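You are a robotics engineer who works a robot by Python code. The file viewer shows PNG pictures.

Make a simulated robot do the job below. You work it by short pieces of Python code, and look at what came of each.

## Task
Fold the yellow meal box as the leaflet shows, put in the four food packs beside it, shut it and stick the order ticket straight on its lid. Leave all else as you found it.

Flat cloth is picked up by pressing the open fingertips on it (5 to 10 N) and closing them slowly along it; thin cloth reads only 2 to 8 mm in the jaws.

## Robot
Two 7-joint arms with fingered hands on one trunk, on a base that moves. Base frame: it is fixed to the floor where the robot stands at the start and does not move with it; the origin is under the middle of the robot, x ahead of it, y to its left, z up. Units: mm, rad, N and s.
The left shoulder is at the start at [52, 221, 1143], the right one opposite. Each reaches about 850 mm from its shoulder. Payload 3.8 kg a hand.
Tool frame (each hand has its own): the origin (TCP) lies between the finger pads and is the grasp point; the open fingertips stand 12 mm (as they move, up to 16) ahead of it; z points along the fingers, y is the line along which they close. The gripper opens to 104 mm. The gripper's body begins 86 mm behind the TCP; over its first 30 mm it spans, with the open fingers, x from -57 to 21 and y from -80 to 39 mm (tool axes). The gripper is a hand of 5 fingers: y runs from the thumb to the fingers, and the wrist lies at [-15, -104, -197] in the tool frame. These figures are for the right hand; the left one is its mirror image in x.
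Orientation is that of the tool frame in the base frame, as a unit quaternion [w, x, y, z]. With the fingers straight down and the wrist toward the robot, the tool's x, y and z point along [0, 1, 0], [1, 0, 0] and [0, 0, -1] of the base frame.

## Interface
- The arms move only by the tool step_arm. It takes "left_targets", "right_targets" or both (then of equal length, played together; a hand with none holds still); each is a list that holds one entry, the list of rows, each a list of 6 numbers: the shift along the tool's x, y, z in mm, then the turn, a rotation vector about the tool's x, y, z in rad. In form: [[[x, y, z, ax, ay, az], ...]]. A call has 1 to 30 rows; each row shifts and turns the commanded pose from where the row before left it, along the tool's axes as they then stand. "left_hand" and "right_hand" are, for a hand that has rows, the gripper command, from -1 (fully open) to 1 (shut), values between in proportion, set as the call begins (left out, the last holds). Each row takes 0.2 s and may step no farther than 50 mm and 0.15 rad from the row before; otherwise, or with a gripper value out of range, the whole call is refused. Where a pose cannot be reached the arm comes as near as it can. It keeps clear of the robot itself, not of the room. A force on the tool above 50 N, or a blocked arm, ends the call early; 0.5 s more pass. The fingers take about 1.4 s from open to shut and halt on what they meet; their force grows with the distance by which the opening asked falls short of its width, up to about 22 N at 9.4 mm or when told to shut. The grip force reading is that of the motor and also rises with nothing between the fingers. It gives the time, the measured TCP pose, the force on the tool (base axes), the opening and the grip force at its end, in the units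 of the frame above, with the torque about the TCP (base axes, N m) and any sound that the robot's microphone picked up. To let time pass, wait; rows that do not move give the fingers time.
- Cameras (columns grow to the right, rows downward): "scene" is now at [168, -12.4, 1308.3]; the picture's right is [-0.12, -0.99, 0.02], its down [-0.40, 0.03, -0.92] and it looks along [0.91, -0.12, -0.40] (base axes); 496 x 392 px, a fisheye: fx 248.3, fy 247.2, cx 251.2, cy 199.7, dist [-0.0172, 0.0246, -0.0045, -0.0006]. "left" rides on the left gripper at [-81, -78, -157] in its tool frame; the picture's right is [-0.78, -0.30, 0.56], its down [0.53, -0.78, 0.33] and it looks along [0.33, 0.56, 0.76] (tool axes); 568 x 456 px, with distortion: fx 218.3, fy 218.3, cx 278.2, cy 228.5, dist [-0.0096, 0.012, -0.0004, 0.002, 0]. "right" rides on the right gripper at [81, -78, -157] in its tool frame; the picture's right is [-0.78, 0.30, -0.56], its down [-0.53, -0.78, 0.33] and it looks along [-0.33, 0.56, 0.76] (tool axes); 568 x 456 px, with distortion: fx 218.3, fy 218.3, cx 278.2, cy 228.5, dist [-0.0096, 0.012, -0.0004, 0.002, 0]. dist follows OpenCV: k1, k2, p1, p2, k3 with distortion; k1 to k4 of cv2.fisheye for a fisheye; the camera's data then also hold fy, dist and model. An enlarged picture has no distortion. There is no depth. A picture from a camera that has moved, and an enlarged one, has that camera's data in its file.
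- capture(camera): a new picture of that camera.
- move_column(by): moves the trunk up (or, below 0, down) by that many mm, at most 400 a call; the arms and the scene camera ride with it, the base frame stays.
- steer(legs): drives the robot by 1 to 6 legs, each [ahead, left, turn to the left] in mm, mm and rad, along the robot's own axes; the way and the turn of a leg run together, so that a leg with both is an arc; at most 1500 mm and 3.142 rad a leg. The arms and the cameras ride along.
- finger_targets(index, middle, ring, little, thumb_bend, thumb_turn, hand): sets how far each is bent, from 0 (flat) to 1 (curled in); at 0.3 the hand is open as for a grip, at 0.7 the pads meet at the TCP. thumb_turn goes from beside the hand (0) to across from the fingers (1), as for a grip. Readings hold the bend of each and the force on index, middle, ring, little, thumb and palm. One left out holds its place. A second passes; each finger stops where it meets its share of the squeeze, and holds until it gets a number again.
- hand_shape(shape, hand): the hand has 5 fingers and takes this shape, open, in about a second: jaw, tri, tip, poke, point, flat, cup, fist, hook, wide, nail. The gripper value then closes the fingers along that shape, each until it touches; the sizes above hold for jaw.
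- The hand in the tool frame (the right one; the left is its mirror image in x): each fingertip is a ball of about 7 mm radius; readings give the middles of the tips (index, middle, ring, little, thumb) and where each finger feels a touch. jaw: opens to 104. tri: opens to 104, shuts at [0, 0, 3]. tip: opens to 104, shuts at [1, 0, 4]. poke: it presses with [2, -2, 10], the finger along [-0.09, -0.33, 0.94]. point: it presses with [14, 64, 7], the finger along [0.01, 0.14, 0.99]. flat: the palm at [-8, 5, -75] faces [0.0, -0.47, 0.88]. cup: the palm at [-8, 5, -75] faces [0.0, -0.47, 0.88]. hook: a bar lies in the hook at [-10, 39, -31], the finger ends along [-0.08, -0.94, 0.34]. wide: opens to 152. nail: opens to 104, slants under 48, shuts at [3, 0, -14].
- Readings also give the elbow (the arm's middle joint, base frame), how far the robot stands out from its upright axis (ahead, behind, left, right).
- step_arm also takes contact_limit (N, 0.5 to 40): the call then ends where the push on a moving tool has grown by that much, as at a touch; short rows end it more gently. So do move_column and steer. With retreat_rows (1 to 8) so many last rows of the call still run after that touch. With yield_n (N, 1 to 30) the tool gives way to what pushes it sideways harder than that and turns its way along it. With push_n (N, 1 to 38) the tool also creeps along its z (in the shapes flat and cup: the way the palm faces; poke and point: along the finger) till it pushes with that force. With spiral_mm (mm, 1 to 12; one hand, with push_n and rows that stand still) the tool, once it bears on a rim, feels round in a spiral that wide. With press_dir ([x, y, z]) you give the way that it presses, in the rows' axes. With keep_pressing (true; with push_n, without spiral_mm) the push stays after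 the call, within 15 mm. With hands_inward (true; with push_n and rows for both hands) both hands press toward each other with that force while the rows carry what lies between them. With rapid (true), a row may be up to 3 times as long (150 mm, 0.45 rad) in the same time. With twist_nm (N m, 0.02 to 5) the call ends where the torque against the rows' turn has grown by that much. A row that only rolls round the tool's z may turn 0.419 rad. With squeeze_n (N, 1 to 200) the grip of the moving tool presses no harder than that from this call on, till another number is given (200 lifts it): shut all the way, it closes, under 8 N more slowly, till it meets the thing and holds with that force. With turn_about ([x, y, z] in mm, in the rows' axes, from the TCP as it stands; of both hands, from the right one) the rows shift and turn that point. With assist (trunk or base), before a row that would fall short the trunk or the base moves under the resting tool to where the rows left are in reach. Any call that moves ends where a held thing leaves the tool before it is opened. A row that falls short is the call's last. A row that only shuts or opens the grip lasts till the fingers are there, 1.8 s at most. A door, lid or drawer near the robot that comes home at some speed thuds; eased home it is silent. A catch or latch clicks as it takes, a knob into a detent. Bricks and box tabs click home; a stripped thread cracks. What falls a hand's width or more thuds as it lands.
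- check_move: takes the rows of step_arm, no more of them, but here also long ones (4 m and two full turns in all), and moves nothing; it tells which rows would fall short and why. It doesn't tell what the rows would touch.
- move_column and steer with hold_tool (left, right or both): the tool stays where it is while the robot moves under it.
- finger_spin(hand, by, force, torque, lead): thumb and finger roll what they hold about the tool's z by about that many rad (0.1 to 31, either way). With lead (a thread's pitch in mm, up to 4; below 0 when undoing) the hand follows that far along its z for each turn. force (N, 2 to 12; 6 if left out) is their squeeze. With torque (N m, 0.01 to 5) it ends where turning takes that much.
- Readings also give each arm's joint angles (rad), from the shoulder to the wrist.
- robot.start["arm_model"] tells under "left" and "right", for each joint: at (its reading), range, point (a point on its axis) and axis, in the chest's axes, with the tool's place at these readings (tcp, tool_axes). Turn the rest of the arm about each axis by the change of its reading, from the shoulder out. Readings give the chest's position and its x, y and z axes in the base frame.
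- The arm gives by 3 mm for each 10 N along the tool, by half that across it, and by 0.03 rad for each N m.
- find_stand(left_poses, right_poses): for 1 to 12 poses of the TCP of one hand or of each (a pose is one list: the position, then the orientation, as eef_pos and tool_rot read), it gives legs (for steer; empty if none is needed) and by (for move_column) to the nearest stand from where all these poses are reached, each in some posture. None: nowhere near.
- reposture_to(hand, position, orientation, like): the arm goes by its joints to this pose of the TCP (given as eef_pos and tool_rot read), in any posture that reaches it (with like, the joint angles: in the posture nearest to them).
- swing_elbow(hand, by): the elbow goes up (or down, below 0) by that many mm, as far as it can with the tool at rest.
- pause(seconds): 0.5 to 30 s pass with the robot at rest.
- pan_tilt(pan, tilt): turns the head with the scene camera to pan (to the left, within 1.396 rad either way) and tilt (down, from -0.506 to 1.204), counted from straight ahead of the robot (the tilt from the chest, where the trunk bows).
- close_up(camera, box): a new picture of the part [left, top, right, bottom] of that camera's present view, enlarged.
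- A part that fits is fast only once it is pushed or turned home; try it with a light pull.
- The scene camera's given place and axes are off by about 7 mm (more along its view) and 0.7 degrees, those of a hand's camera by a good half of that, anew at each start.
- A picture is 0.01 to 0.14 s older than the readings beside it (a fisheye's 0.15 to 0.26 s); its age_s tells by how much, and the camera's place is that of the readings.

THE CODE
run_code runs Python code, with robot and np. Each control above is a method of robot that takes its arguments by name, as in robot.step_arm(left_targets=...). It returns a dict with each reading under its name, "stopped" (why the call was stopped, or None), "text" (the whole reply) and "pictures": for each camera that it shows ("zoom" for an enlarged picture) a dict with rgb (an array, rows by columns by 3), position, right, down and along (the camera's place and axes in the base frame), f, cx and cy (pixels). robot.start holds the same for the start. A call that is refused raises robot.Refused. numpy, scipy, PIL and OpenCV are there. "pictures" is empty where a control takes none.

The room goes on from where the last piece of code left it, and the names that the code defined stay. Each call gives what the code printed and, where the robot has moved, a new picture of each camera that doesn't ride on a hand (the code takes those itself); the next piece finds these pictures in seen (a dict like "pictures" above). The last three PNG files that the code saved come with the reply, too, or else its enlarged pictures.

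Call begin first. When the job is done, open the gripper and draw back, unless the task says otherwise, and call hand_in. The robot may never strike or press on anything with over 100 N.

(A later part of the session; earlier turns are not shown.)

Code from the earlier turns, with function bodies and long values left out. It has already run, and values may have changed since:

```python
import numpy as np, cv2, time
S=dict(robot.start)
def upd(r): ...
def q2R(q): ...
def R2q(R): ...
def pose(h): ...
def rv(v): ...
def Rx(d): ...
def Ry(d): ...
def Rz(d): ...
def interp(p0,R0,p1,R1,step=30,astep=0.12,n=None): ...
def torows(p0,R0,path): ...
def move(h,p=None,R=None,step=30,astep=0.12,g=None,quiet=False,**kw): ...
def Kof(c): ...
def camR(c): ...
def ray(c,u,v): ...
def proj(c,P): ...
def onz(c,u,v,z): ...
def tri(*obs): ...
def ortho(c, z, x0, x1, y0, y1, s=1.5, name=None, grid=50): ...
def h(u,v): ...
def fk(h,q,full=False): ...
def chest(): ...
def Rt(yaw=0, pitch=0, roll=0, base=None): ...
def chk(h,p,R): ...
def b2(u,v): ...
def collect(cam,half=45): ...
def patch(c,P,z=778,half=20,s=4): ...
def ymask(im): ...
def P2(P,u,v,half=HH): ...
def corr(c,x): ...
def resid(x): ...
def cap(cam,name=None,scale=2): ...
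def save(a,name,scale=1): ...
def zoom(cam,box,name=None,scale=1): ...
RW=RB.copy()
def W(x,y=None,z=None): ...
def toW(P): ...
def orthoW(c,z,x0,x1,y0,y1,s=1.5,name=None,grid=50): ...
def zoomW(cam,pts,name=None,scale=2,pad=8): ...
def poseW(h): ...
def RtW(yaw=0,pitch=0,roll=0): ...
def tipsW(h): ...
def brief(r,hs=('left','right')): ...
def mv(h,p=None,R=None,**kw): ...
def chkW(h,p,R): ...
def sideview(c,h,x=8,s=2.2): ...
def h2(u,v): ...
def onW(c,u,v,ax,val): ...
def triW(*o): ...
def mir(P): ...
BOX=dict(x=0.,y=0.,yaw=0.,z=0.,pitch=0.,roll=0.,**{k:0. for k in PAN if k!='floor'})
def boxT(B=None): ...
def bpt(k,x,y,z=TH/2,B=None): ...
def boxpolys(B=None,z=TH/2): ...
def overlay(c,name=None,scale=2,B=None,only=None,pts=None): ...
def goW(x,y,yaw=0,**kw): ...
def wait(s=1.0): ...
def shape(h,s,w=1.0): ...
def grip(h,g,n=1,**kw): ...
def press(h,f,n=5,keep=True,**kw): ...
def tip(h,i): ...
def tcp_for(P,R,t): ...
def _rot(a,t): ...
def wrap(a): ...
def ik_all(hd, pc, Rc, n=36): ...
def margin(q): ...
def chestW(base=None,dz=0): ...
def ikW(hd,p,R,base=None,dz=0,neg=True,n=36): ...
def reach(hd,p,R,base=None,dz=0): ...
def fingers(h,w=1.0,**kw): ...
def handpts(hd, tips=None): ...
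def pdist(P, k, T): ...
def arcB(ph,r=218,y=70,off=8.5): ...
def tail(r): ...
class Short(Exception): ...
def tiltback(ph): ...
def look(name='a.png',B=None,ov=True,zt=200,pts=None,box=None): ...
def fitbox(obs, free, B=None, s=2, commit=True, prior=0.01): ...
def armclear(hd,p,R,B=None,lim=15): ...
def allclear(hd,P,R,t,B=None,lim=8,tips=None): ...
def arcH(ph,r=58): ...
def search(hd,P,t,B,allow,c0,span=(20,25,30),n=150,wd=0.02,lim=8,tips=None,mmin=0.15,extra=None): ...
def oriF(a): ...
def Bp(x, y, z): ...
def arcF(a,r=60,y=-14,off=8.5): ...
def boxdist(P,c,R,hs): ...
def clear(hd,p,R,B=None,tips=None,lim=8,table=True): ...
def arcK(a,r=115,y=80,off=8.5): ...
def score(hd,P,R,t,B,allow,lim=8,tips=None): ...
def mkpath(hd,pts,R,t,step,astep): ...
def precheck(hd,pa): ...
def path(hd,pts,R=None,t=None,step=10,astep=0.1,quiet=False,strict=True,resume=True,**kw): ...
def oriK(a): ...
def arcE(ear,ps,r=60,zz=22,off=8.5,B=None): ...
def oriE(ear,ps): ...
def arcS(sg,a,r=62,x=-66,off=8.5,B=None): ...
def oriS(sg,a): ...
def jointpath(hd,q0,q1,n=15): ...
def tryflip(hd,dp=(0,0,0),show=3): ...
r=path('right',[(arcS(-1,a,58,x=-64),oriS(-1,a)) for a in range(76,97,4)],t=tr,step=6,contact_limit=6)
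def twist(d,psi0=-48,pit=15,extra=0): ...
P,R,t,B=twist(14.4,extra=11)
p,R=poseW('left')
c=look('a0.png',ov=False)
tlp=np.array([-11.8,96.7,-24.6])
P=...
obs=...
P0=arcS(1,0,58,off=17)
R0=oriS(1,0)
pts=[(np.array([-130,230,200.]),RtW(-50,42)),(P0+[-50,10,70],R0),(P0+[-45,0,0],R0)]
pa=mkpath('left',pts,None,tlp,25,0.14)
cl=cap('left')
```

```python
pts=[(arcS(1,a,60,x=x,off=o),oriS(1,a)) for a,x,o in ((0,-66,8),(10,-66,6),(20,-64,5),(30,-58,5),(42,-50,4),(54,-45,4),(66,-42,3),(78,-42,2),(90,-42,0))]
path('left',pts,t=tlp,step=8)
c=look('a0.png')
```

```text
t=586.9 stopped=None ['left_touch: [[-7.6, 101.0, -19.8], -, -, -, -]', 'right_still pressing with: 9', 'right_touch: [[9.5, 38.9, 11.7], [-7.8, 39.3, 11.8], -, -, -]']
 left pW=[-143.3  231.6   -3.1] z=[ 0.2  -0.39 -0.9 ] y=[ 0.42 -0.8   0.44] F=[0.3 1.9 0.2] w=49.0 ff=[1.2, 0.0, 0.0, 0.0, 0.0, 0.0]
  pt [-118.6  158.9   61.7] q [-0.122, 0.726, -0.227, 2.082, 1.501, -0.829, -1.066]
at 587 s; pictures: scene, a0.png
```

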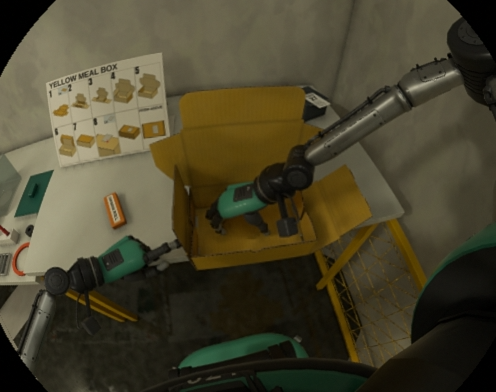

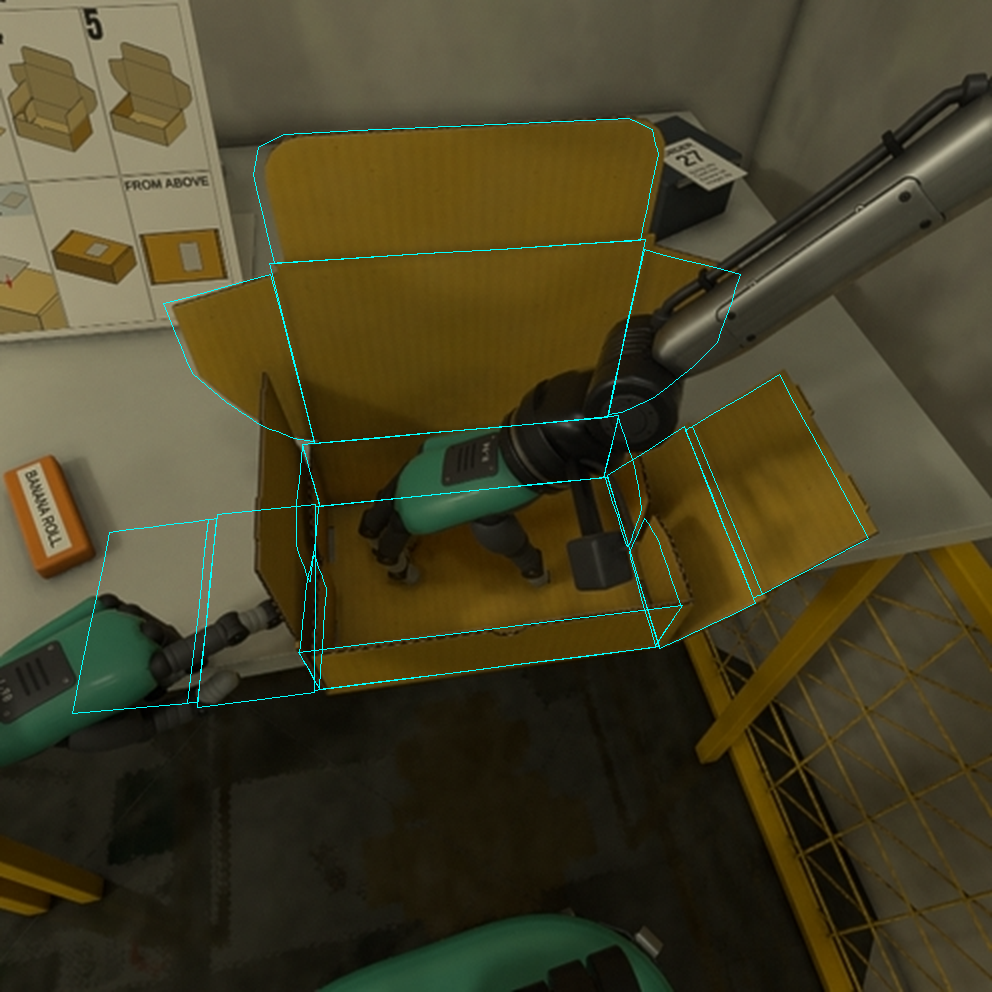

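```python
BOX['y']-=4
pts=[(arcS(1,a,60,x=x,off=o),oriS(1,a)) for a,x,o in ((78,-42,8),(62,-42,9),(50,-45,12))]
pts.append((arcS(1,50,60,x=-45,off=12)+[-40,50,15],oriS(1,50)))
path('left',pts,t=tlp,step=10)
p,R=poseW('right')
path('right',[p+[0,0,14],p+[0,-52,14]],step=15,quiet=True)
path('right',[p+[0,-52,-4]],step=3,contact_limit=4,quiet=True)
press('right',9,3)
c=look('a0.png',ov=False)
```

```text
t=590.6 stopped=None ['right_still pressing with: 9', 'right_touch: [[10.4, 39.0, 12.3], [-9.5, 39.0, 12.1], -, -, -]']
 left pW=[-186.6  310.8  -19.8] z=[ 0.35 -0.45 -0.82] y=[ 0.5  -0.65  0.57] F=[0.9 0.7 0.1] w=52.8 ff=[0.0, 0.0, 0.0, 0.1, 0.0, 0.0]
  pt [-156.2  251.5   55.4] q [-0.529, 0.611, 0.145, 2.056, 1.878, -0.834, -1.531]
t=594.3 stopped=stopped in row 6 (right hand): the force on the tool changed by as much as was asked; the commanded pose now lies on the row's line, as far along as the tool got ['right_touch: [-, [-8.6, 39.3, 11.7], -, -, -]', "stopped in row 6 (right hand): the force on the tool changed by as much as was asked; the commanded pose now lies on the row's line, as far along as the tool got"]
 right pW=[-84.9   0.   15.8] z=[ 0.  0. -1.] y=[0.25 0.97 0.  ] F=[-0.2 -0.2  0.8] w=87.6 ff=[0.0, 1.4, 0.0, 0.0, 0.0, 0.0]
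  pt [-84.9   0.   15.8] q [-1.002, 2.227, 0.548, 2.073, 1.89, -0.243, -0.522]
t=595.2 stopped=None ['left_mean force: [-0.16, -0.12, 0.17]', 'right_mean force: [0.39, -0.11, 5.58]', 'right_still pressing with: 9', 'right_touch: [[10.2, 37.4, 12.7], [-8.8, 39.1, 12.9], -, -, -]']
 right pW=[-84.3   0.8  14.5] z=[ 0.01  0.01 -1.  ] y=[0.25 0.97 0.01] F=[ 0.1 -0.4  9.9] w=87.5 ff=[1.8, 7.6, 0.1, 0.1, 0.0, 0.0]
at 595 s; pictures: scene, a0.png
```

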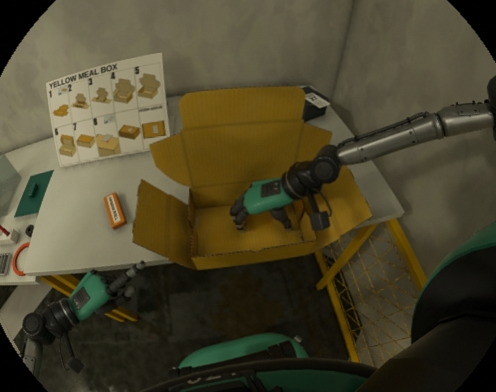

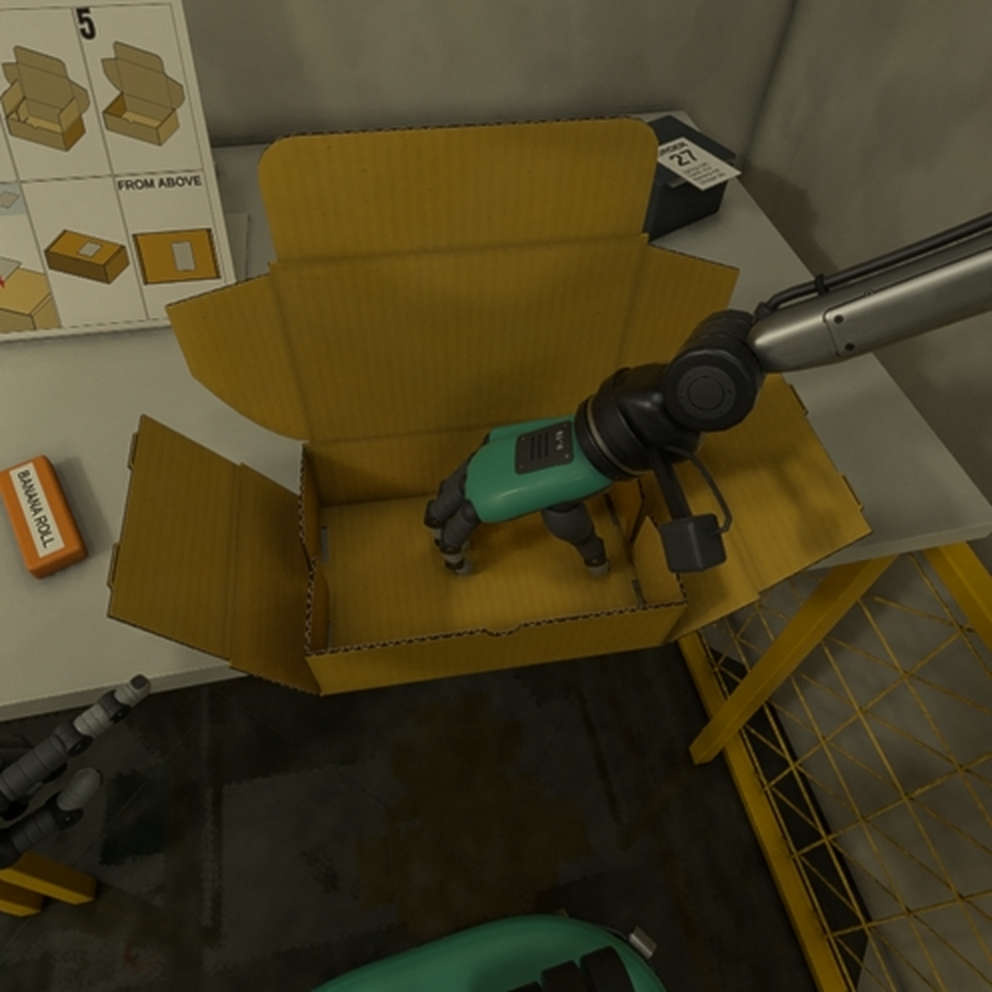

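```python
BOX['sideL']=60
obs=[(c,'inL',-73,284,108,617),(c,'inL',73,284,143,415),(c,'front',-156,120,307,656),(c,'front',-156,-120,686,604),(c,'inR',-73,-284,871,534),(c,'lid',311,111,270,264),(c,'lid',311,-111,646,234),(c,'dustL',281,181,166,307),(c,'dustR',281,-181,739,269),(c,'floor',-78.5,123.5,322,695,0)]
fitbox(obs,['x','y','yaw','front','back','sideR','sideL','dustL'])
p,R=poseW('left'); path('left',[p+[-15,20,95]],step=25,quiet=True)
shape('left','jaw',0); fingers('left',1.0,index=0.2,middle=0.2,ring=0.18,little=0.2,thumb_bend=0.75,thumb_turn=1.0)
def UZ(sg,u,z,x=-10): return Bp(x,sg*(123.5-u),z)
def RS(sg,th): return Rz(BOX['yaw'])@RtW(-sg*90,th)
def rollA(sg,a,phi,r=50,off=9):
    # centre of the fingertip on the outer face of the inner flap
    e=np.array([-np.cos(np.radians(a)),np.sin(np.radians(a))]); H=np.array([0,1.5])+78.5*e
    b=np.radians(90-a); d1=np.array([np.sin(np.radians(phi/2)-b),np.cos(np.radians(phi/2)-b)]); H=H+6.5*d1
    w=np.radians(phi)-b; d=np.array([np.sin(w),np.cos(w)]); n=np.array([-np.cos(w),np.sin(w)])
    return H+r*d+off*n
hd='left'; sg=1; tp=np.array(S[hd+'_fingertips'],float); tf=np.array([0,tp[:3,1].mean(),tp[:3,2].mean()]); tt=np.array([0,*tp[4,1:]])
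for a,phi,th in ((60,0,55),(75,0,55),(90,0,52),(90,30,48),(90,64,45)):
    F=rollA(sg,a,phi); R=RS(sg,th); P=UZ(sg,*F); B=dict(BOX); B.update(sideL=a,stripL=phi/2,inL=phi/2); p=tcp_for(P,R,tf)
    T=np.linalg.inv(boxT()['floor'])@np.r_[p+R@tt,1]
    print(a,phi,F.round(),'thumb u,z',round(123.5-sg*T[1]),round(T[2]),reach(hd,p,R),clear(hd,p,R,B))
for th in (22,-10):
    R=RS(sg,th); p=tcp_for(UZ(sg,-9,48),R,tt); print(th,reach(hd,p,R))
```

```text
{'x': -83.5, 'y': 24.8, 'yaw': -1.8, 'front': 85.2, 'back': 89.3, 'sideR': 46.1, 'sideL': 55.9, 'dustL': -7.6} res [0.5 0.4 0.7 1.1 0.6 1.2 0.9 1.  0.4 1.3]
left jaw [[-5.8, 58.2, 2.6], [10.4, 50.3, 3.8], [27.5, 51.0, 2.6], [43.9, 44.0, -12.5], [-1.9, -53.3, 3.5]]
left [0.2, 0.2, 0.18, 0.22, 0.74, 1.0] [[-8.2, 71.7, -3.9], [10.9, 75.6, 0.5], [29.1, 76.2, -6.1], [44.7, 63.9, -22.7], [-1.8, 1.2, 0.3]]
60 0 [-75. 114.] thumb u,z -114 52 D=529 wrist=[-64. 485.  79.] m=0.49 q=[ 0.48  0.64 -0.47  1.3   2.34 -1.52 -1.73] el=[-385.  495.  153.] {'inL/f0d': 3, 'inL/f1d': -2, 'inL/f2d': 0}
75 0 [-44. 130.] thumb u,z -83 68 D=511 wrist=[-65. 453.  94.] m=0.56 q=[ 0.45  0.61 -0.46  1.41  2.3  -1.44 -1.67] el=[-388.  489.  146.] {'inL/f0d': 3, 'inL/f1d': -3, 'inL/f2d': 1}
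90 0 [ -9. 136.] thumb u,z -51 77 D=492 wrist=[-66. 420. 115.] m=0.65 q=[ 0.44  0.58 -0.46  1.51  2.2  -1.36 -1.57] el=[-389.  481.  141.] {'inL/f0d': 3, 'inL/f1d': -3, 'inL/f2d': 2}
90 30 [ 19. 134.] thumb u,z -28 77 D=478 wrist=[-67. 393. 131.] m=0.70 q=[ 0.45  0.55 -0.47  1.58  2.09 -1.31 -1.49] el=[-386.  474.  137.] {'inL/f0d': 2, 'inL/f1d': -3, 'inL/f2d': 3}
90 64 [ 44. 116.] thumb u,z -5 61 D=477 wrist=[-68. 367. 126.] m=0.73 q=[ 0.45  0.51 -0.5   1.59  1.99 -1.27 -1.46] el=[-383.  462.  131.] {'feL/thd': 6, 'beL/thd': 7, 'sideL/thd': -4, 'inL/f0d': 0, 'inL/f1d': -3, 'inL/f2d': 4}
22 D=443 wrist=[-69. 329. 192.] m=0.76 q=[ 0.6   0.6  -0.66  1.75  1.65 -1.23 -1.13] el=[-358.  484.  157.]
-10 D=427 wrist=[-72. 227. 261.] m=0.69 q=[ 1.17  0.62 -1.28  1.82  1.42 -1.25 -0.62] el=[-268.  492.  251.]
at 600 s; pictures: scene
```

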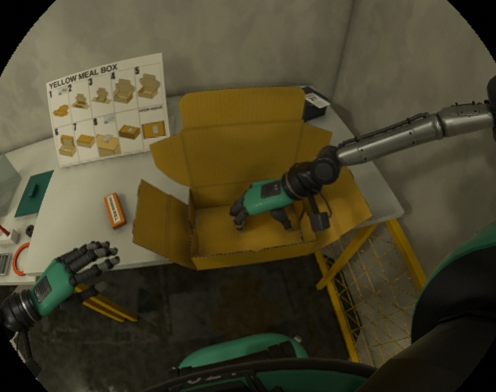

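```python
fingers('left',0.8,thumb_bend=0.66,index=0.18,middle=0.21)
tp=np.array(S[hd+'_fingertips'],float); tf=np.array([0,tp[:3,1].mean(),tp[:3,2].mean()]); tt=np.array([0,*tp[4,1:]])
def wpA(sg,a,phi,th,off=9,r=50): return (UZ(sg,*rollA(sg,a,phi,r,off)),RS(sg,th))
P,R=wpA(sg,56,0,56,off=28)
pts=[(P+[-110,25,10],Rz(15)@R),(P+[-30,8,0],R),(P,R)]
pa=mkpath(hd,pts,None,tf,20,0.14); print([clear(hd,a,b) for a,b in pa if clear(hd,a,b)])
path(hd,pts,t=tf,step=20,astep=0.14)
c=look('a1.png')
def wpT(sg,th,u=-9,z=48):
    R=RS(sg,th); p=tcp_for(UZ(sg,u,z),R,tt); return (p+R@tf,R)
pts=[wpA(sg,*w) for w in ((56,0,56),(68,0,55),(80,0,54),(90,0,52),(90,20,50),(90,40,48),(90,58,46))]+[wpT(sg,44,-9,50)]
path(hd,pts,t=tf,step=10)
c=look('a0.png')
```

```text
left [0.19, 0.21, 0.18, 0.2, 0.66, 1.0] [[-8.2, 74.7, -4.1], [11.0, 74.9, 1.1], [29.1, 76.2, -6.1], [46.4, 63.8, -24.0], [-0.8, -13.2, 2.5]]
[]
t=604.5 stopped=None ['right_still pressing with: 9', 'right_touch: [[9.2, 38.3, 10.9], [-8.8, 37.7, 12.3], -, -, -]']
 left pW=[-84.9 288.6  33.2] z=[-0.02 -0.83 -0.56] y=[-0.02 -0.56  0.83] F=[0.4 0.6 0.6] w=74.3 ff=[0.0, 0.1, 0.0, 0.0, 0.0, 0.0]
  pt [-86.1 248.9  97.2] q [0.452, 0.504, -0.26, 1.168, 2.162, -1.691, -1.724]
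t=609.0 stopped=None ['left_touch: [-, [10.4, 70.0, 6.4], -, -, -]', 'right_still pressing with: 9', 'right_touch: [[10.8, 39.4, 11.9], [-9.8, 39.2, 12.5], -, -, -]']
 left pW=[-89.  149.4  63. ] z=[-0.02 -0.7  -0.72] y=[-0.02 -0.72  0.7 ] F=[ 0.8 -0.2  1.5] w=73.2 ff=[0.0, 1.9, 0.0, 0.1, 0.1, 0.1]
  pt [-90.8  97.6 117.7] q [0.419, 0.445, -0.436, 1.604, 1.901, -1.319, -1.419]
at 609 s; pictures: scene, a1.png, a0.png
```

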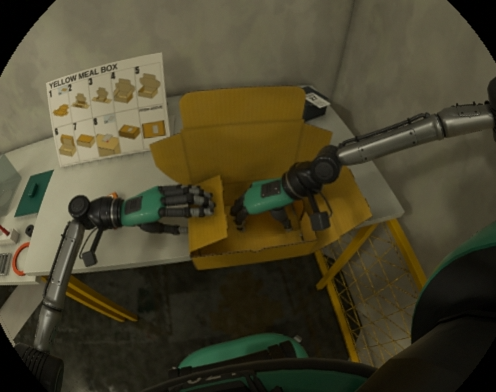

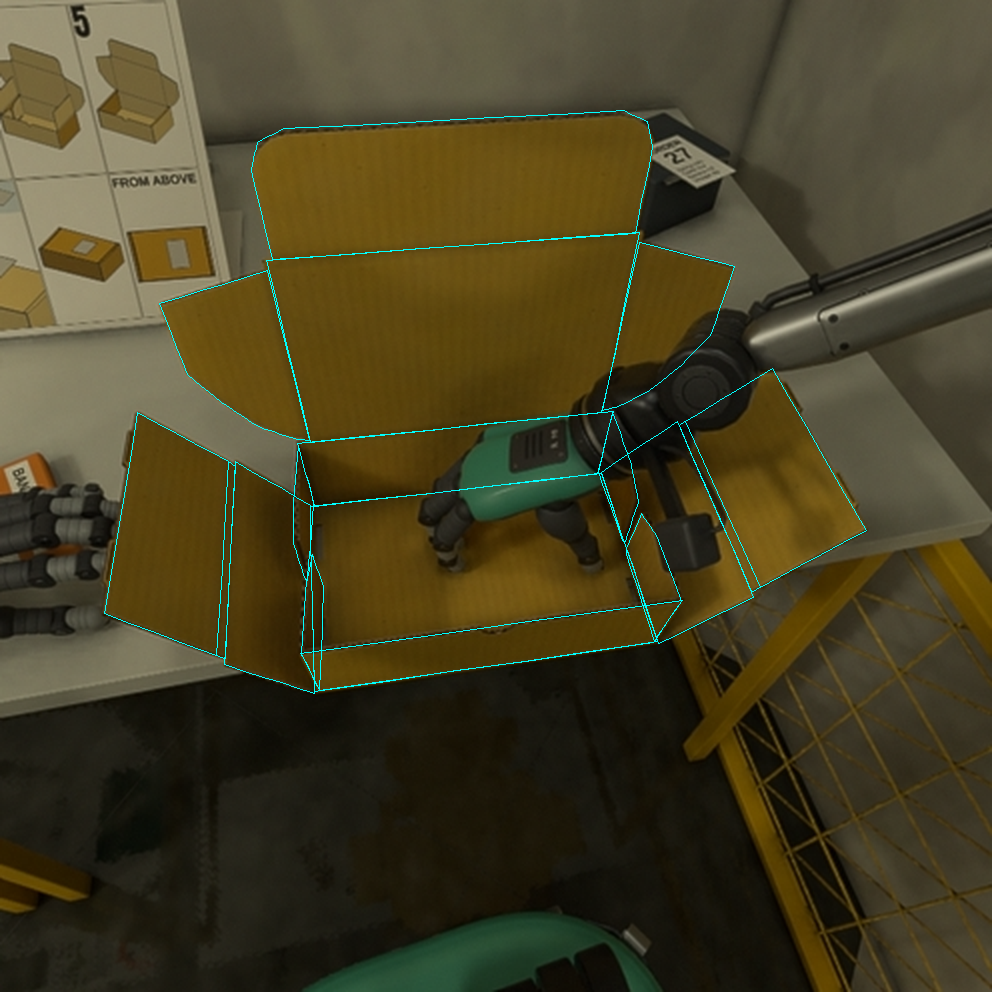

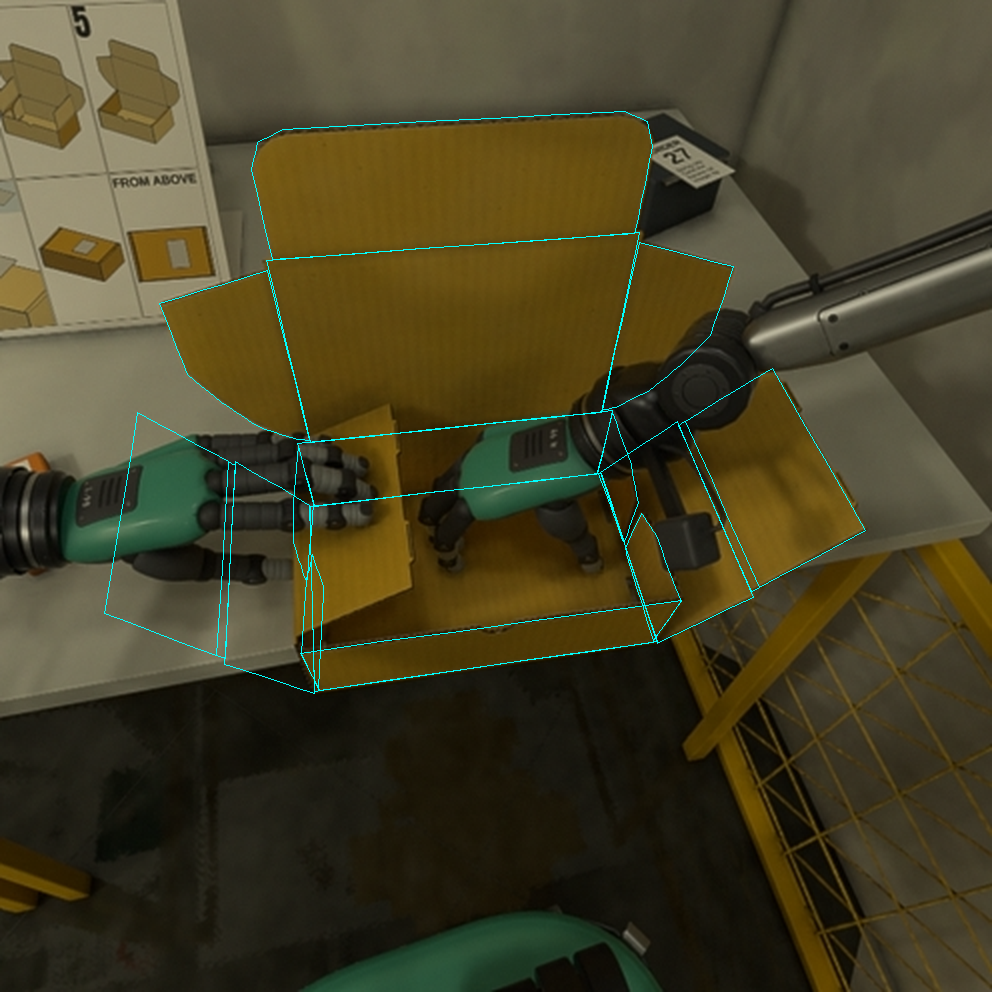

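```python
path(hd,[wpT(sg,33,-9,50),wpT(sg,22,-9,49)],t=tf,step=8)
c=look('a1.png',ov=False,box=[Bp(-100,200,0),Bp(100,0,140),Bp(100,200,140),Bp(-100,0,0)])
r=fingers(hd,0.3,index=0.38,middle=0.39,ring=0.38,little=0.36); brief(r,(hd,))
c=look('a0.png',ov=False,box=[Bp(-100,200,0),Bp(100,0,140),Bp(100,200,140),Bp(-100,0,0)])
```

```text
t=611.1 stopped=None ['left_touch: [-, [15.2, 72.3, 7.6], -, -, -]', 'right_still pressing with: 9', 'right_touch: [[8.3, 38.9, 12.3], [-8.7, 37.0, 12.6], -, -, -]']
 left pW=[-90.1 147.1  55.8] z=[-0.02 -0.37 -0.93] y=[-0.03 -0.93  0.37] F=[-0.4 -1.1  2. ] w=74.3 ff=[0.0, 1.7, 0.1, 0.0, 0.1, 0.1]
  pt [-92.6  78.5  86.8] q [0.574, 0.529, -0.62, 1.761, 1.587, -1.279, -1.094]
Traceback (most recent call last):
  File "code113", line 3, in <module>
    r=fingers(hd,0.3,index=0.38,middle=0.39,ring=0.38,little=0.36); brief(r,(hd,))
  File "code28", line 5, in fingers
    if w: wait(w)
          ~~~~^^^
  File "code25", line 2, in wait
    def wait(s=1.0): return upd(robot.pause(seconds=s))
                                ~~~~~~~~~~~^^^^^^^^^^^
Refused: 0.3 is not a number from 0.5 to 30
at 613 s; pictures: scene, a1.png
```

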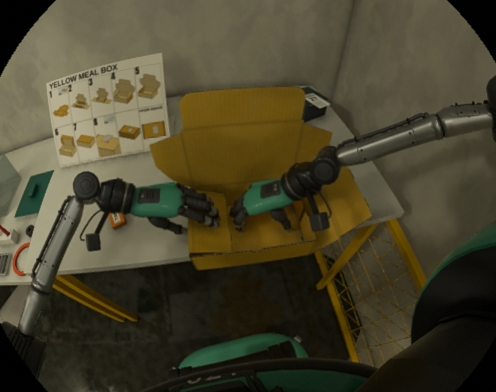

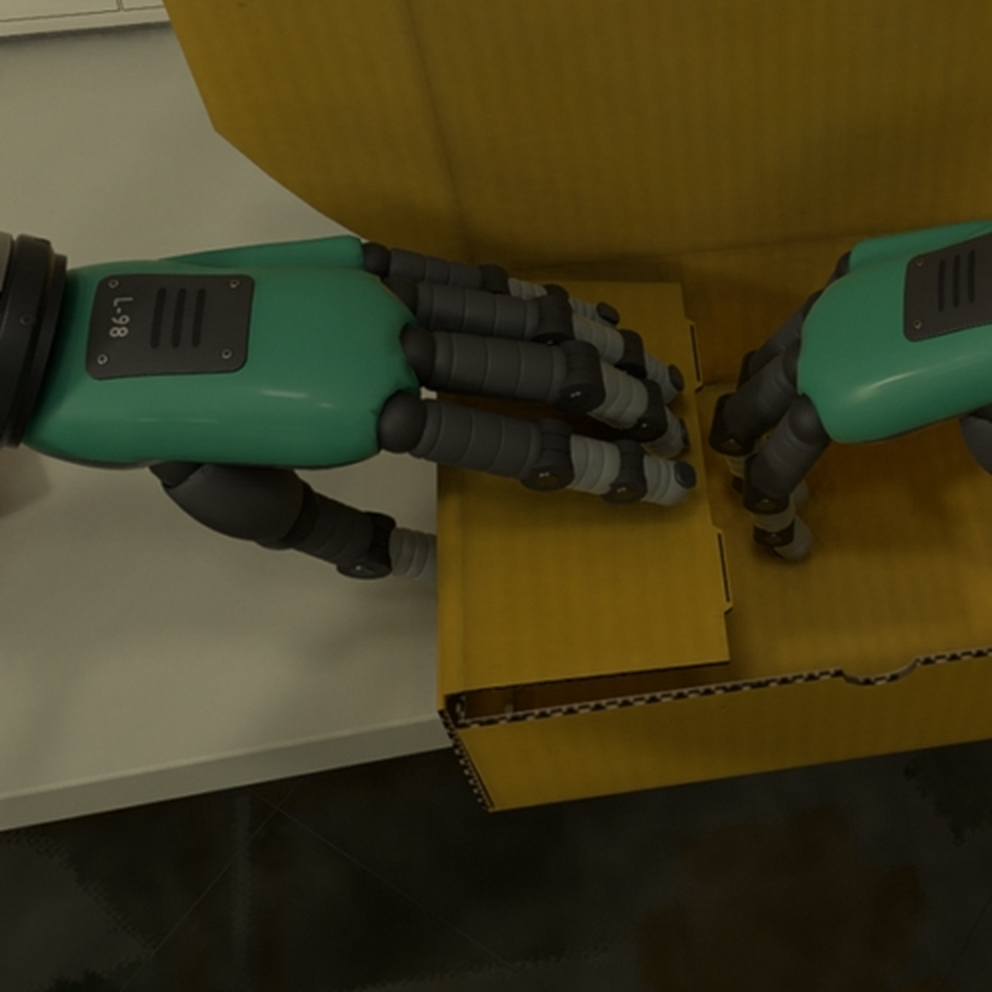

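```python
r=wait(0.5); brief(r,(hd,)); print(S['left_fingertips'],S['left_bend'])
ZB=lambda sg:[Bp(-100,sg*200,0),Bp(100,0,140),Bp(100,sg*200,140),Bp(-100,0,0)]
fingers(hd,0.5,index=0.41,middle=0.42,ring=0.41,little=0.38)
path(hd,[wpT(sg,12,-9,48),wpT(sg,2,-9,47),wpT(sg,-6,-9,46)],t=tf,step=8)
c=look('a0.png',ov=False,box=ZB(sg))
```

```text
t=613.2 stopped=None ['left_mean force: [-0.23, -0.65, 1.98]', 'left_touch: [[-6.1, 48.7, 9.3], [9.2, 49.3, 10.4], -, -, -]', 'right_mean force: [0.32, 1.54, 9.54]', 'right_still pressing with: 9', 'right_touch: [[10.1, 34.5, 11.9], [-8.7, 38.0, 12.4], -, -, -]']
 left pW=[-90.8 145.8  55.6] z=[-0.01 -0.37 -0.93] y=[-0.03 -0.93  0.37] F=[ 0.  -1.3  2.3] w=54.5 ff=[0.8, 1.3, 0.0, 0.1, 0.0, 0.0]
[[-5.6, 51.9, 4.8], [9.9, 53.0, 4.0], [28.5, 49.2, 0.7], [41.4, 47.8, -15.0], [1.5, -16.7, 1.4]] [0.35, 0.34, 0.38, 0.39, 0.5, 1.0]
left [0.33, 0.37, 0.42, 0.39, 0.66, 1.0] [[-6.5, 56.8, 3.1], [10.6, 48.8, 4.6], [26.8, 44.0, -1.2], [43.0, 48.3, -14.7], [0.4, -12.4, 2.1]]
t=617.1 stopped=None ['left_touch: [-, [11.6, 41.8, 9.1], -, -, [0.1, -3.9, 0.8]]', 'right_still pressing with: 9', 'right_touch: [-, [-9.4, 37.6, 12.3], -, -, -]']
 left pW=[-89.2 144.1  47.1] z=[ 0.01  0.1  -0.99] y=[-0.02 -0.99 -0.1 ] F=[-0.1  1.5  3.2] w=52.8 ff=[0.1, 2.1, 0.1, 0.0, 1.1, 0.0]
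  pt [-91.1  68.9  42.4] q [0.819, 0.463, -0.874, 1.813, 1.197, -1.468, -0.714]
at 617 s; pictures: scene, a0.png
```

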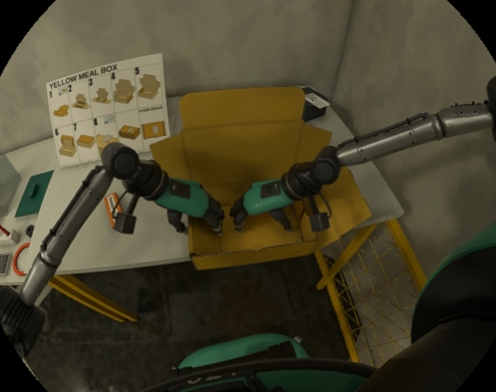

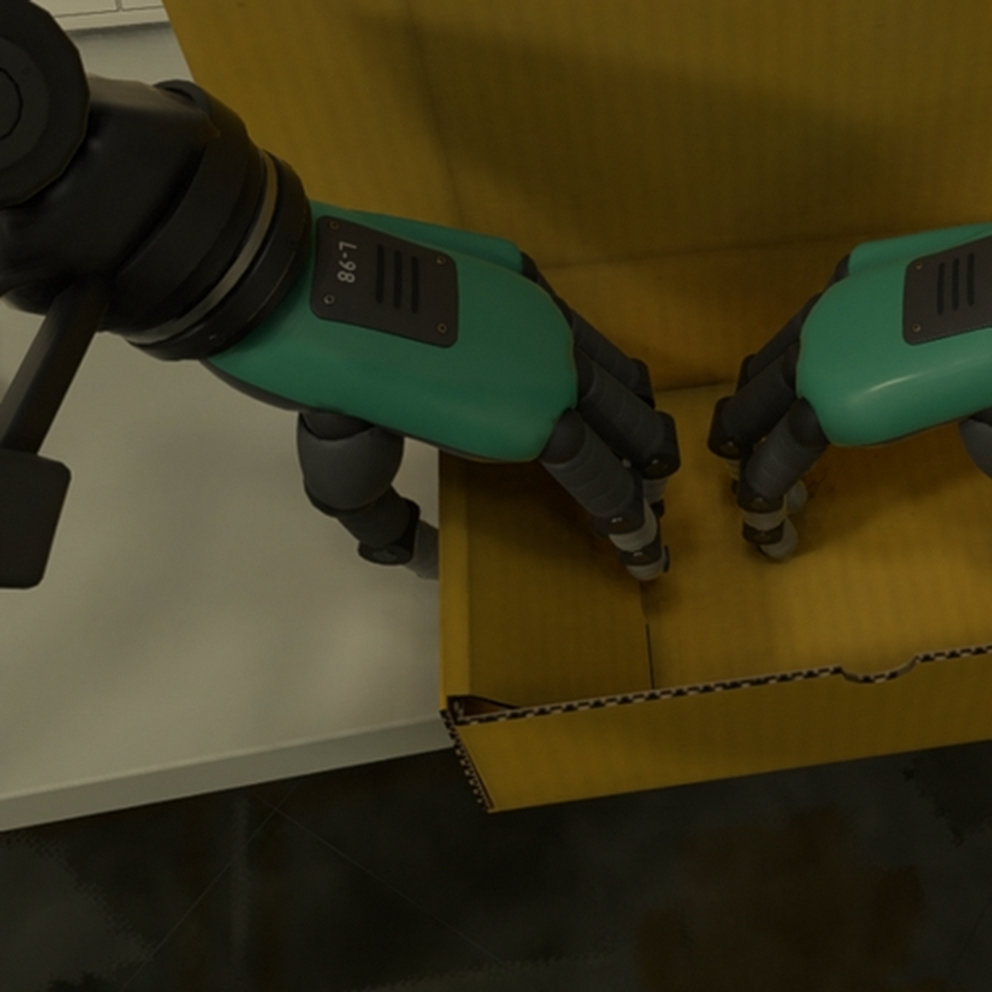

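```python
r=upd(robot.finger_targets(hand=hd,index=0.55,middle=0.55,ring=0.55,little=0.5)); brief(r,(hd,)); print(S['left_fingertips'],S['left_bend'])
r=wait(0.5); brief(r,(hd,))
r=upd(robot.finger_targets(hand=hd,index=0.72,middle=0.72,ring=0.72,little=0.6)); brief(r,(hd,)); print(S['left_fingertips'],S['left_bend'])
r=wait(0.7); brief(r,(hd,)); print(S['left_fingertips'],S['left_bend'])
c=look('a0.png',ov=False,box=ZB(sg))
```

```text
t=618.4 stopped=None ['left_mean force: [0.49, -0.9, 0.91]', 'left_touch: [-, -, [27.2, 20.2, 2.4], -, [0.0, -4.8, 0.9]]', 'right_mean force: [-0.67, 1.06, 8.99]', 'right_still pressing with: 9', 'right_touch: [[10.0, 38.4, 11.9], [-10.1, 38.0, 12.4], -, -, -]']
 left pW=[-88.5 143.8  46.2] z=[ 0.    0.1  -0.99] y=[-0.03 -0.99 -0.1 ] F=[ 0.2 -0.9  1.3] w=27.3 ff=[0.1, 0.1, 2.2, 0.0, 1.4, 0.1]
[[-7.4, 30.3, 5.4], [11.5, 29.1, 3.2], [27.0, 25.0, 0.1], [42.7, 35.4, -12.5], [-1.1, -12.2, 1.0]] [0.52, 0.54, 0.57, 0.5, 0.64, 1.0]
t=619.1 stopped=None ['left_mean force: [-0.64, -2.2, -0.32]', 'left_touch: [[-5.7, 18.9, 4.6], [11.1, 18.1, 5.0], -, -, -]', 'right_mean force: [-1.17, 1.12, 8.76]', 'right_still pressing with: 9', 'right_touch: [-, [-8.8, 38.8, 12.1], -, -, -]']
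 left pW=[-89.9 143.7  45.2] z=[ 0.    0.1  -0.99] y=[-0.03 -0.99 -0.1 ] F=[-1.8 -3.  -0.8] w=22.7 ff=[1.6, 1.3, 0.0, 0.0, 0.3, 0.0]
t=620.5 stopped=None ['left_mean force: [-0.18, -4.03, 1.49]', 'left_touch: [[-8.6, 13.4, 7.7], [10.7, 13.4, 7.3], [29.4, 11.2, 2.9], -, [0.4, -9.0, 2.1]]', 'right_mean force: [-0.79, 1.69, 8.58]', 'right_still pressing with: 9', 'right_touch: [[8.9, 38.1, 11.9], [-9.1, 40.4, 11.8], -, -, -]']
 left pW=[-89.3 142.7  47.8] z=[ 0.   0.1 -1. ] y=[-0.03 -0.99 -0.1 ] F=[-0.4 -4.   1.9] w=20.0 ff=[3.4, 4.0, 3.5, 0.0, 6.3, 0.1]
[[-9.0, 17.4, 5.8], [10.4, 18.0, 4.4], [28.8, 16.2, 0.6], [43.1, 23.2, -12.1], [-0.1, -14.7, 4.0]] [0.59, 0.62, 0.63, 0.6, 0.66, 1.0]
t=621.2 stopped=None ['left_mean force: [-0.29, -4.67, 1.52]', 'left_touch: [[-8.8, 14.0, 8.0], [12.0, 12.4, 7.1], [28.2, 10.8, 2.5], -, [-0.8, -9.9, 1.6]]', 'right_mean force: [-0.16, 1.9, 8.87]', 'right_still pressing with: 9', 'right_touch: [[11.1, 35.8, 12.2], [-8.8, 40.0, 12.3], -, -, -]']
 left pW=[-89.4 142.6  47.7] z=[ 0.   0.1 -1. ] y=[-0.03 -0.99 -0.1 ] F=[ 0.2 -3.7  2.3] w=20.0 ff=[3.6, 4.7, 3.9, 0.1, 7.7, 0.1]
[[-9.0, 17.4, 5.8], [11.3, 17.0, 3.9], [28.8, 16.2, 0.6], [43.1, 23.2, -12.1], [0.3, -14.6, 3.9]] [0.59, 0.62, 0.63, 0.6, 0.65, 1.0]
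at 621 s; pictures: scene, a0.png
```

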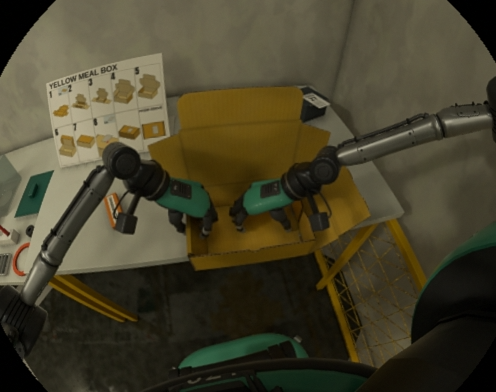

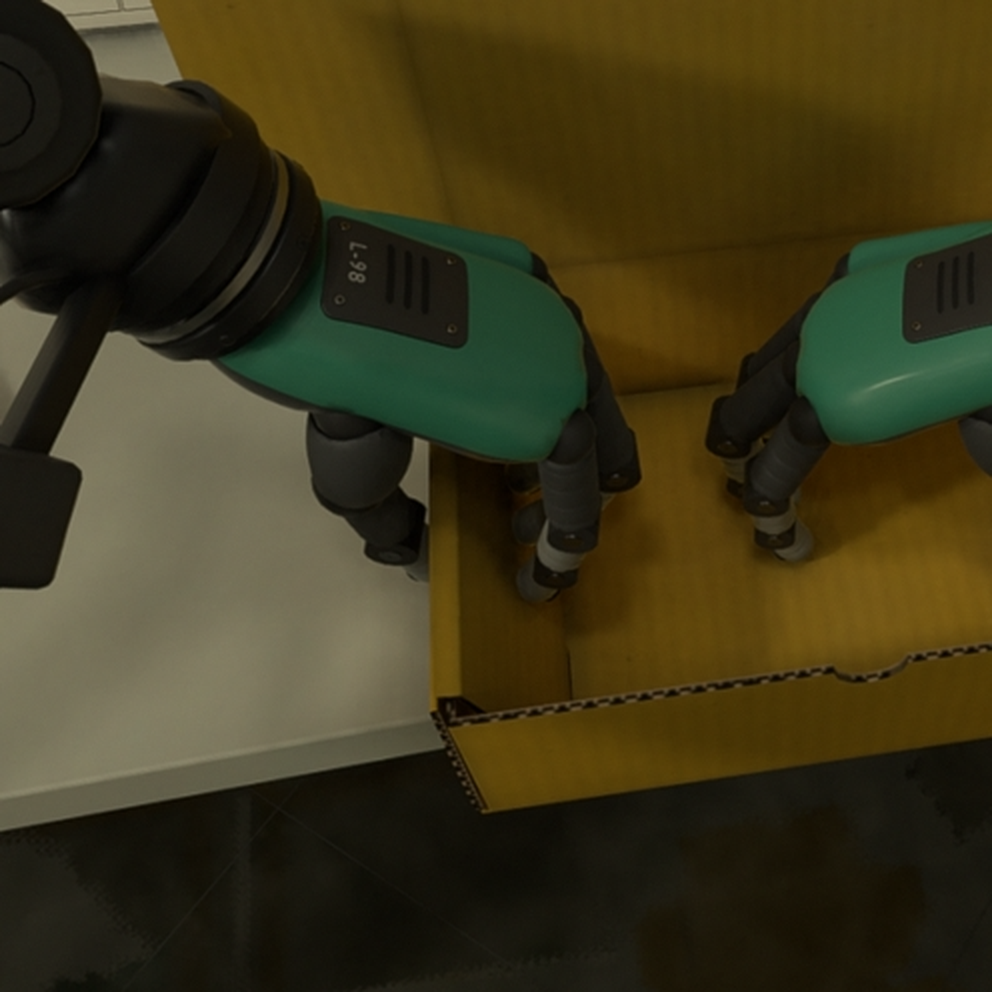

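```python
r=upd(robot.finger_targets(hand=hd,index=0.55,middle=0.56,ring=0.56,little=0.5)); brief(r,(hd,))
path(hd,[wpT(sg,-6,-10,33)],t=tf,step=5)
r=upd(robot.finger_targets(hand=hd,index=0.85,middle=0.85,ring=0.85,little=0.8,thumb_bend=0.72)); brief(r,(hd,)); print(S['left_fingertips'],S['left_bend'])
r=wait(1.0); brief(r,(hd,)); print(S['left_fingertips'],S['left_bend']); print(r['text'])
c=look('a0.png',ov=False,box=ZB(sg))
```

```text
t=622.5 stopped=None ['left_mean force: [0.1, -0.14, 1.37]', 'left_touch: [[-9.4, 21.4, 10.0], -, -, -, [-0.4, -5.7, 1.2]]', 'right_mean force: [-0.51, 1.16, 9.01]', 'right_still pressing with: 9', 'right_touch: [[11.1, 36.8, 11.3], [-8.6, 38.8, 11.9], -, -, -]']
 left pW=[-89.6 144.7  46.4] z=[ 0.    0.1  -0.99] y=[-0.03 -0.99 -0.1 ] F=[ 0.   0.6 -0.2] w=25.2 ff=[1.6, 0.1, 0.1, 0.0, 1.9, 0.1]
t=623.6 stopped=None ['left_touch: [[-8.9, 20.8, 9.2], [10.9, 20.0, 5.9], -, -, [0.6, -8.1, 3.3]]', 'right_still pressing with: 9', 'right_touch: [-, [-9.2, 40.3, 12.6], -, -, -]']
 left pW=[-90.3 142.9  36.9] z=[ 0.01  0.1  -0.99] y=[-0.03 -0.99 -0.1 ] F=[-0.1 -1.7  3.9] w=25.6 ff=[2.0, 2.6, 0.1, 0.0, 2.0, 0.1]
  pt [-92.9  67.8  32.2] q [0.806, 0.461, -0.887, 1.799, 1.185, -1.45, -0.737]
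t=624.9 stopped=None ['left_mean force: [-0.26, -1.64, 4.16]', 'left_touch: [[-7.1, 16.1, 9.0], [10.5, 14.9, 7.3], [28.5, 11.5, 1.3], [42.7, 6.4, -10.3], [0.8, -8.8, 3.7]]', 'right_mean force: [-0.24, 1.37, 8.55]', 'right_still pressing with: 9', 'right_touch: [[10.6, 39.7, 11.9], [-8.6, 39.5, 12.1], -, -, -]']
 left pW=[-91.6 142.2  36.6] z=[ 0.01  0.11 -0.99] y=[-0.05 -0.99 -0.11] F=[-0.1 -5.1  4.3] w=21.7 ff=[1.7, 3.4, 3.7, 4.9, 8.9, 0.0]
[[-6.8, 20.9, 7.5], [12.4, 19.3, 5.4], [29.7, 16.3, -0.3], [43.0, 9.8, -11.6], [-0.3, -15.2, 4.3]] [0.56, 0.6, 0.64, 0.7, 0.68, 1.0]
t=625.9 stopped=None ['left_mean force: [-0.26, -3.48, 3.92]', 'left_touch: [[-6.9, 16.4, 8.1], [10.6, 13.9, 7.3], [29.2, 11.4, 0.6], [42.6, 6.1, -11.0], [0.4, -8.6, 3.3]]', 'right_mean force: [0.27, 1.44, 8.65]', 'right_still pressing with: 9', 'right_touch: [[9.1, 38.9, 12.7], [-9.4, 41.2, 12.1], -, -, -]']
 left pW=[-91.6 143.   35.6] z=[ 0.01  0.11 -0.99] y=[-0.05 -0.99 -0.11] F=[ 0.6 -1.5  4.5] w=19.6 ff=[2.2, 4.0, 5.4, 7.1, 16.7, 0.1]
[[-7.5, 20.6, 6.0], [12.4, 19.3, 5.4], [28.5, 15.1, -0.6], [43.0, 9.8, -13.7], [0.4, -13.3, 3.6]] [0.57, 0.6, 0.65, 0.7, 0.69, 1.0]
time: 625.9
left_eef_pos: [618.3, 35.4, 814.9]
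left_tool_rot: [-0.054, 0.993, -0.102, 0.006]
left_contact_force: [0.4, -1.6, 4.5]
left_mean force: [-0.26, -3.48, 3.92]
left_moment: [0.1, 0.02, -0.44]
left_width: 19.6
left_grasp_force: 17.5
left_shape: fingers
left_bend: [0.57, 0.6, 0.65, 0.7, 0.69, 1.0]
left_finger forces: [2.2, 4.0, 5.4, 7.1, 16.7, 0.1]
left_fingertips: [[-7.5, 20.6, 6.0], [12.4, 19.3, 5.4], [28.5, 15.1, -0.6], [43.0, 9.8, -13.7], [0.4, -13.3, 3.6]]
left_touch: [[-6.9, 16.4, 8.1], [10.6, 13.9, 7.3], [29.2, 11.4, 0.6], [42.6, 6.1, -11.0], [0.4, -8.6, 3.3]]
left_joint angles: [0.812, 0.457, -0.892, 1.794, 1.19, -1.457, -0.747]
left_elbow: [458.1, 370.4, 950.7]
right_eef_pos: [603.1, -106.0, 795.3]
right_tool_rot: [0.002, 0.205, 0.979, 0.006]
right_contact_force: [-0.2, 1.6, 7.8]
right_mean force: [0.27, 1.44, 8.65]
right_still pressing with: 9
right_moment: [0.32, -0.2, 0.03]
right_width: 88.8
right_grasp_force: 4.2
right_shape: fingers
right_bend: [0.48, 0.44, 0.48, 0.44, 0.21, 0.98]
right_finger forces: [0.6, 7.9, 0.0, 0.0, 0.0, 0.0]
right_fingertips: [[6.0, 35.9, 4.2], [-12.3, 41.5, 3.6], [-27.7, 36.0, 0.0], [-42.6, 42.1, -11.9], [-1.2, -67.2, -2.6]]
right_touch: [[9.1, 38.9, 12.7], [-9.4, 41.2, 12.1], -, -, -]
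right_joint angles: [-1.019, 2.22, 0.555, 2.072, 1.887, -0.23, -0.532]
right_elbow: [413.9, -402.6, 1204.0]
trunk travel left (down, up): [-229.0, 227.0]
robot x, y, heading: [204.9, 54.5, -0.051]
stands out: [492.0, 391.0, 404.0, 524.0]
chest position: [214.4, 52.9, 1157.8]
chest axes: [[0.9896, -0.0518, -0.1344], [0.0523, 0.9986, 0.0001], [0.1342, -0.0071, 0.9909]]
head pan, tilt: [-0.298, 0.799]
at 626 s; pictures: scene, a0.png
```

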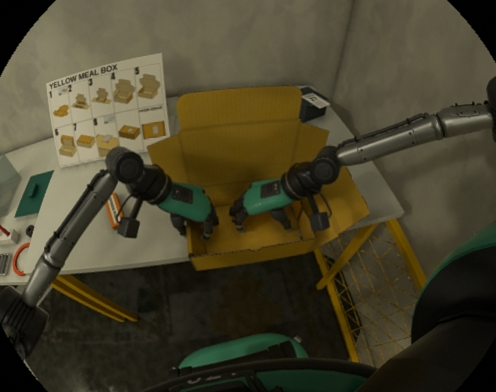

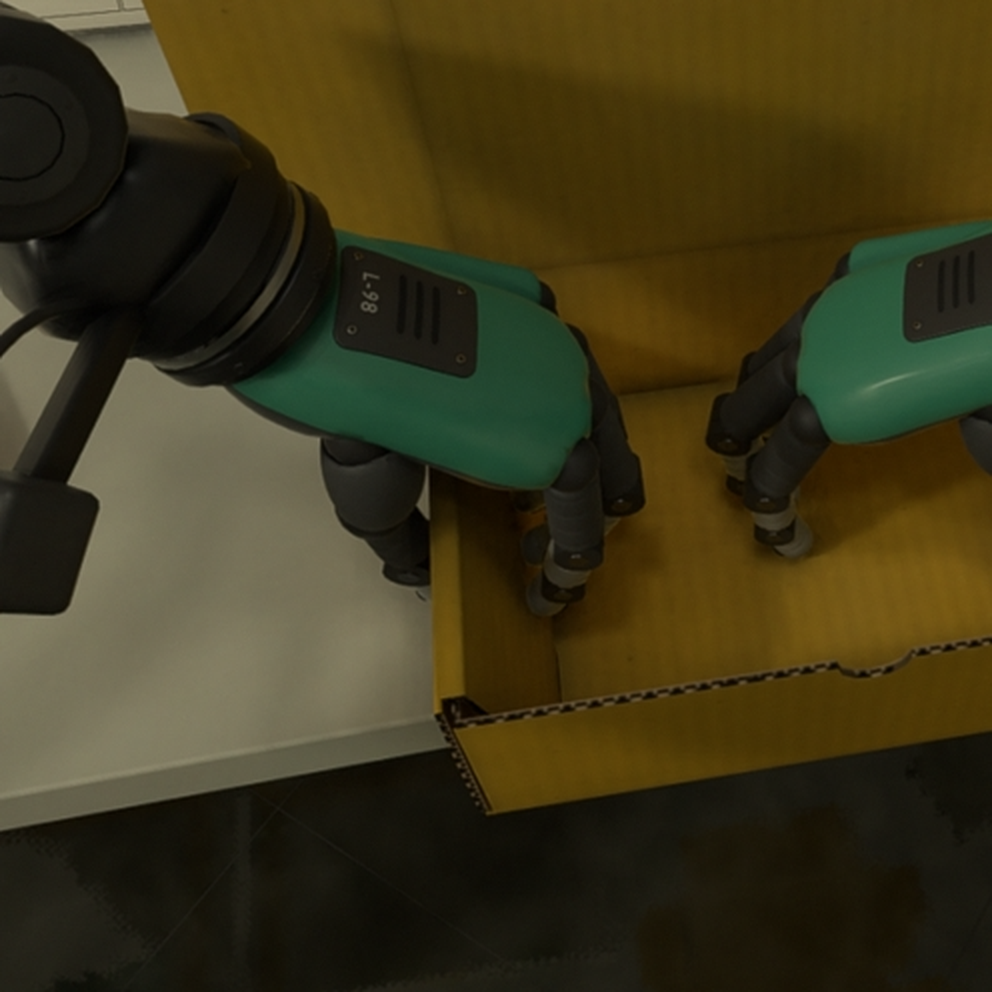

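```python
def st(r,h):
    print('t=%.1f'%r['time'],'F',(RW.T@np.array(S[h+'_contact_force'])).round(1),'ff',S[h+'_finger forces'],'y',[a[1] for a in S[h+'_fingertips']],r['stopped'],[x for x in r['text'].split('\n') if 'sound' in x or 'click' in x or 'hear' in x])
for th,z in ((-4,34.5),(-1,35),(2,35.5),(5,36)):
    r=path(hd,[wpT(sg,th,-10,z)],t=tf,step=5,quiet=True); st(r,hd)
    r=wait(0.5); st(r,hd)
c=look('a0.png',ov=False,box=[Bp(-100,150,0),Bp(0,70,100),Bp(0,150,100),Bp(-100,70,0)])
```

```text
t=626.8 F [-3.7 -3.4  4.7] ff [1.7, 2.8, 5.9, 9.1, 16.6, 0.0] y [20.5, 19.0, 16.2, 10.3, -12.0] None []
t=627.5 F [-3.7 -3.1  3.7] ff [1.5, 2.5, 5.6, 8.8, 16.1, 0.0] y [20.5, 19.0, 16.2, 10.3, -12.0] None []
t=628.2 F [-2.8 -4.6  2.6] ff [1.5, 2.1, 4.2, 7.6, 12.0, 0.0] y [19.0, 18.9, 15.3, 11.0, -12.4] None []
t=628.7 F [-3.9 -1.8  1.6] ff [1.8, 4.3, 5.3, 8.6, 18.5, 0.0] y [17.3, 17.0, 15.0, 11.0, -11.1] None []
t=629.7 F [-1.5 -3.  -0.1] ff [0.7, 1.5, 3.8, 6.2, 9.5, 0.0] y [16.9, 15.5, 13.0, 10.5, -12.2] None []
t=630.2 F [-3.7 -0.8  0. ] ff [1.6, 3.9, 5.6, 7.7, 18.6, 0.0] y [16.3, 14.5, 11.8, 10.5, -11.1] None []
t=631.0 F [-3.5  0.8  0.4] ff [1.2, 2.3, 4.9, 7.1, 16.8, 0.0] y [15.3, 14.1, 11.8, 10.5, -10.3] None []
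t=631.6 F [-3.9  1.1  0.5] ff [1.2, 2.2, 5.0, 7.0, 16.8, 0.0] y [15.3, 14.1, 11.8, 10.5, -10.3] None []
at 632 s; pictures: scene, a0.png
```

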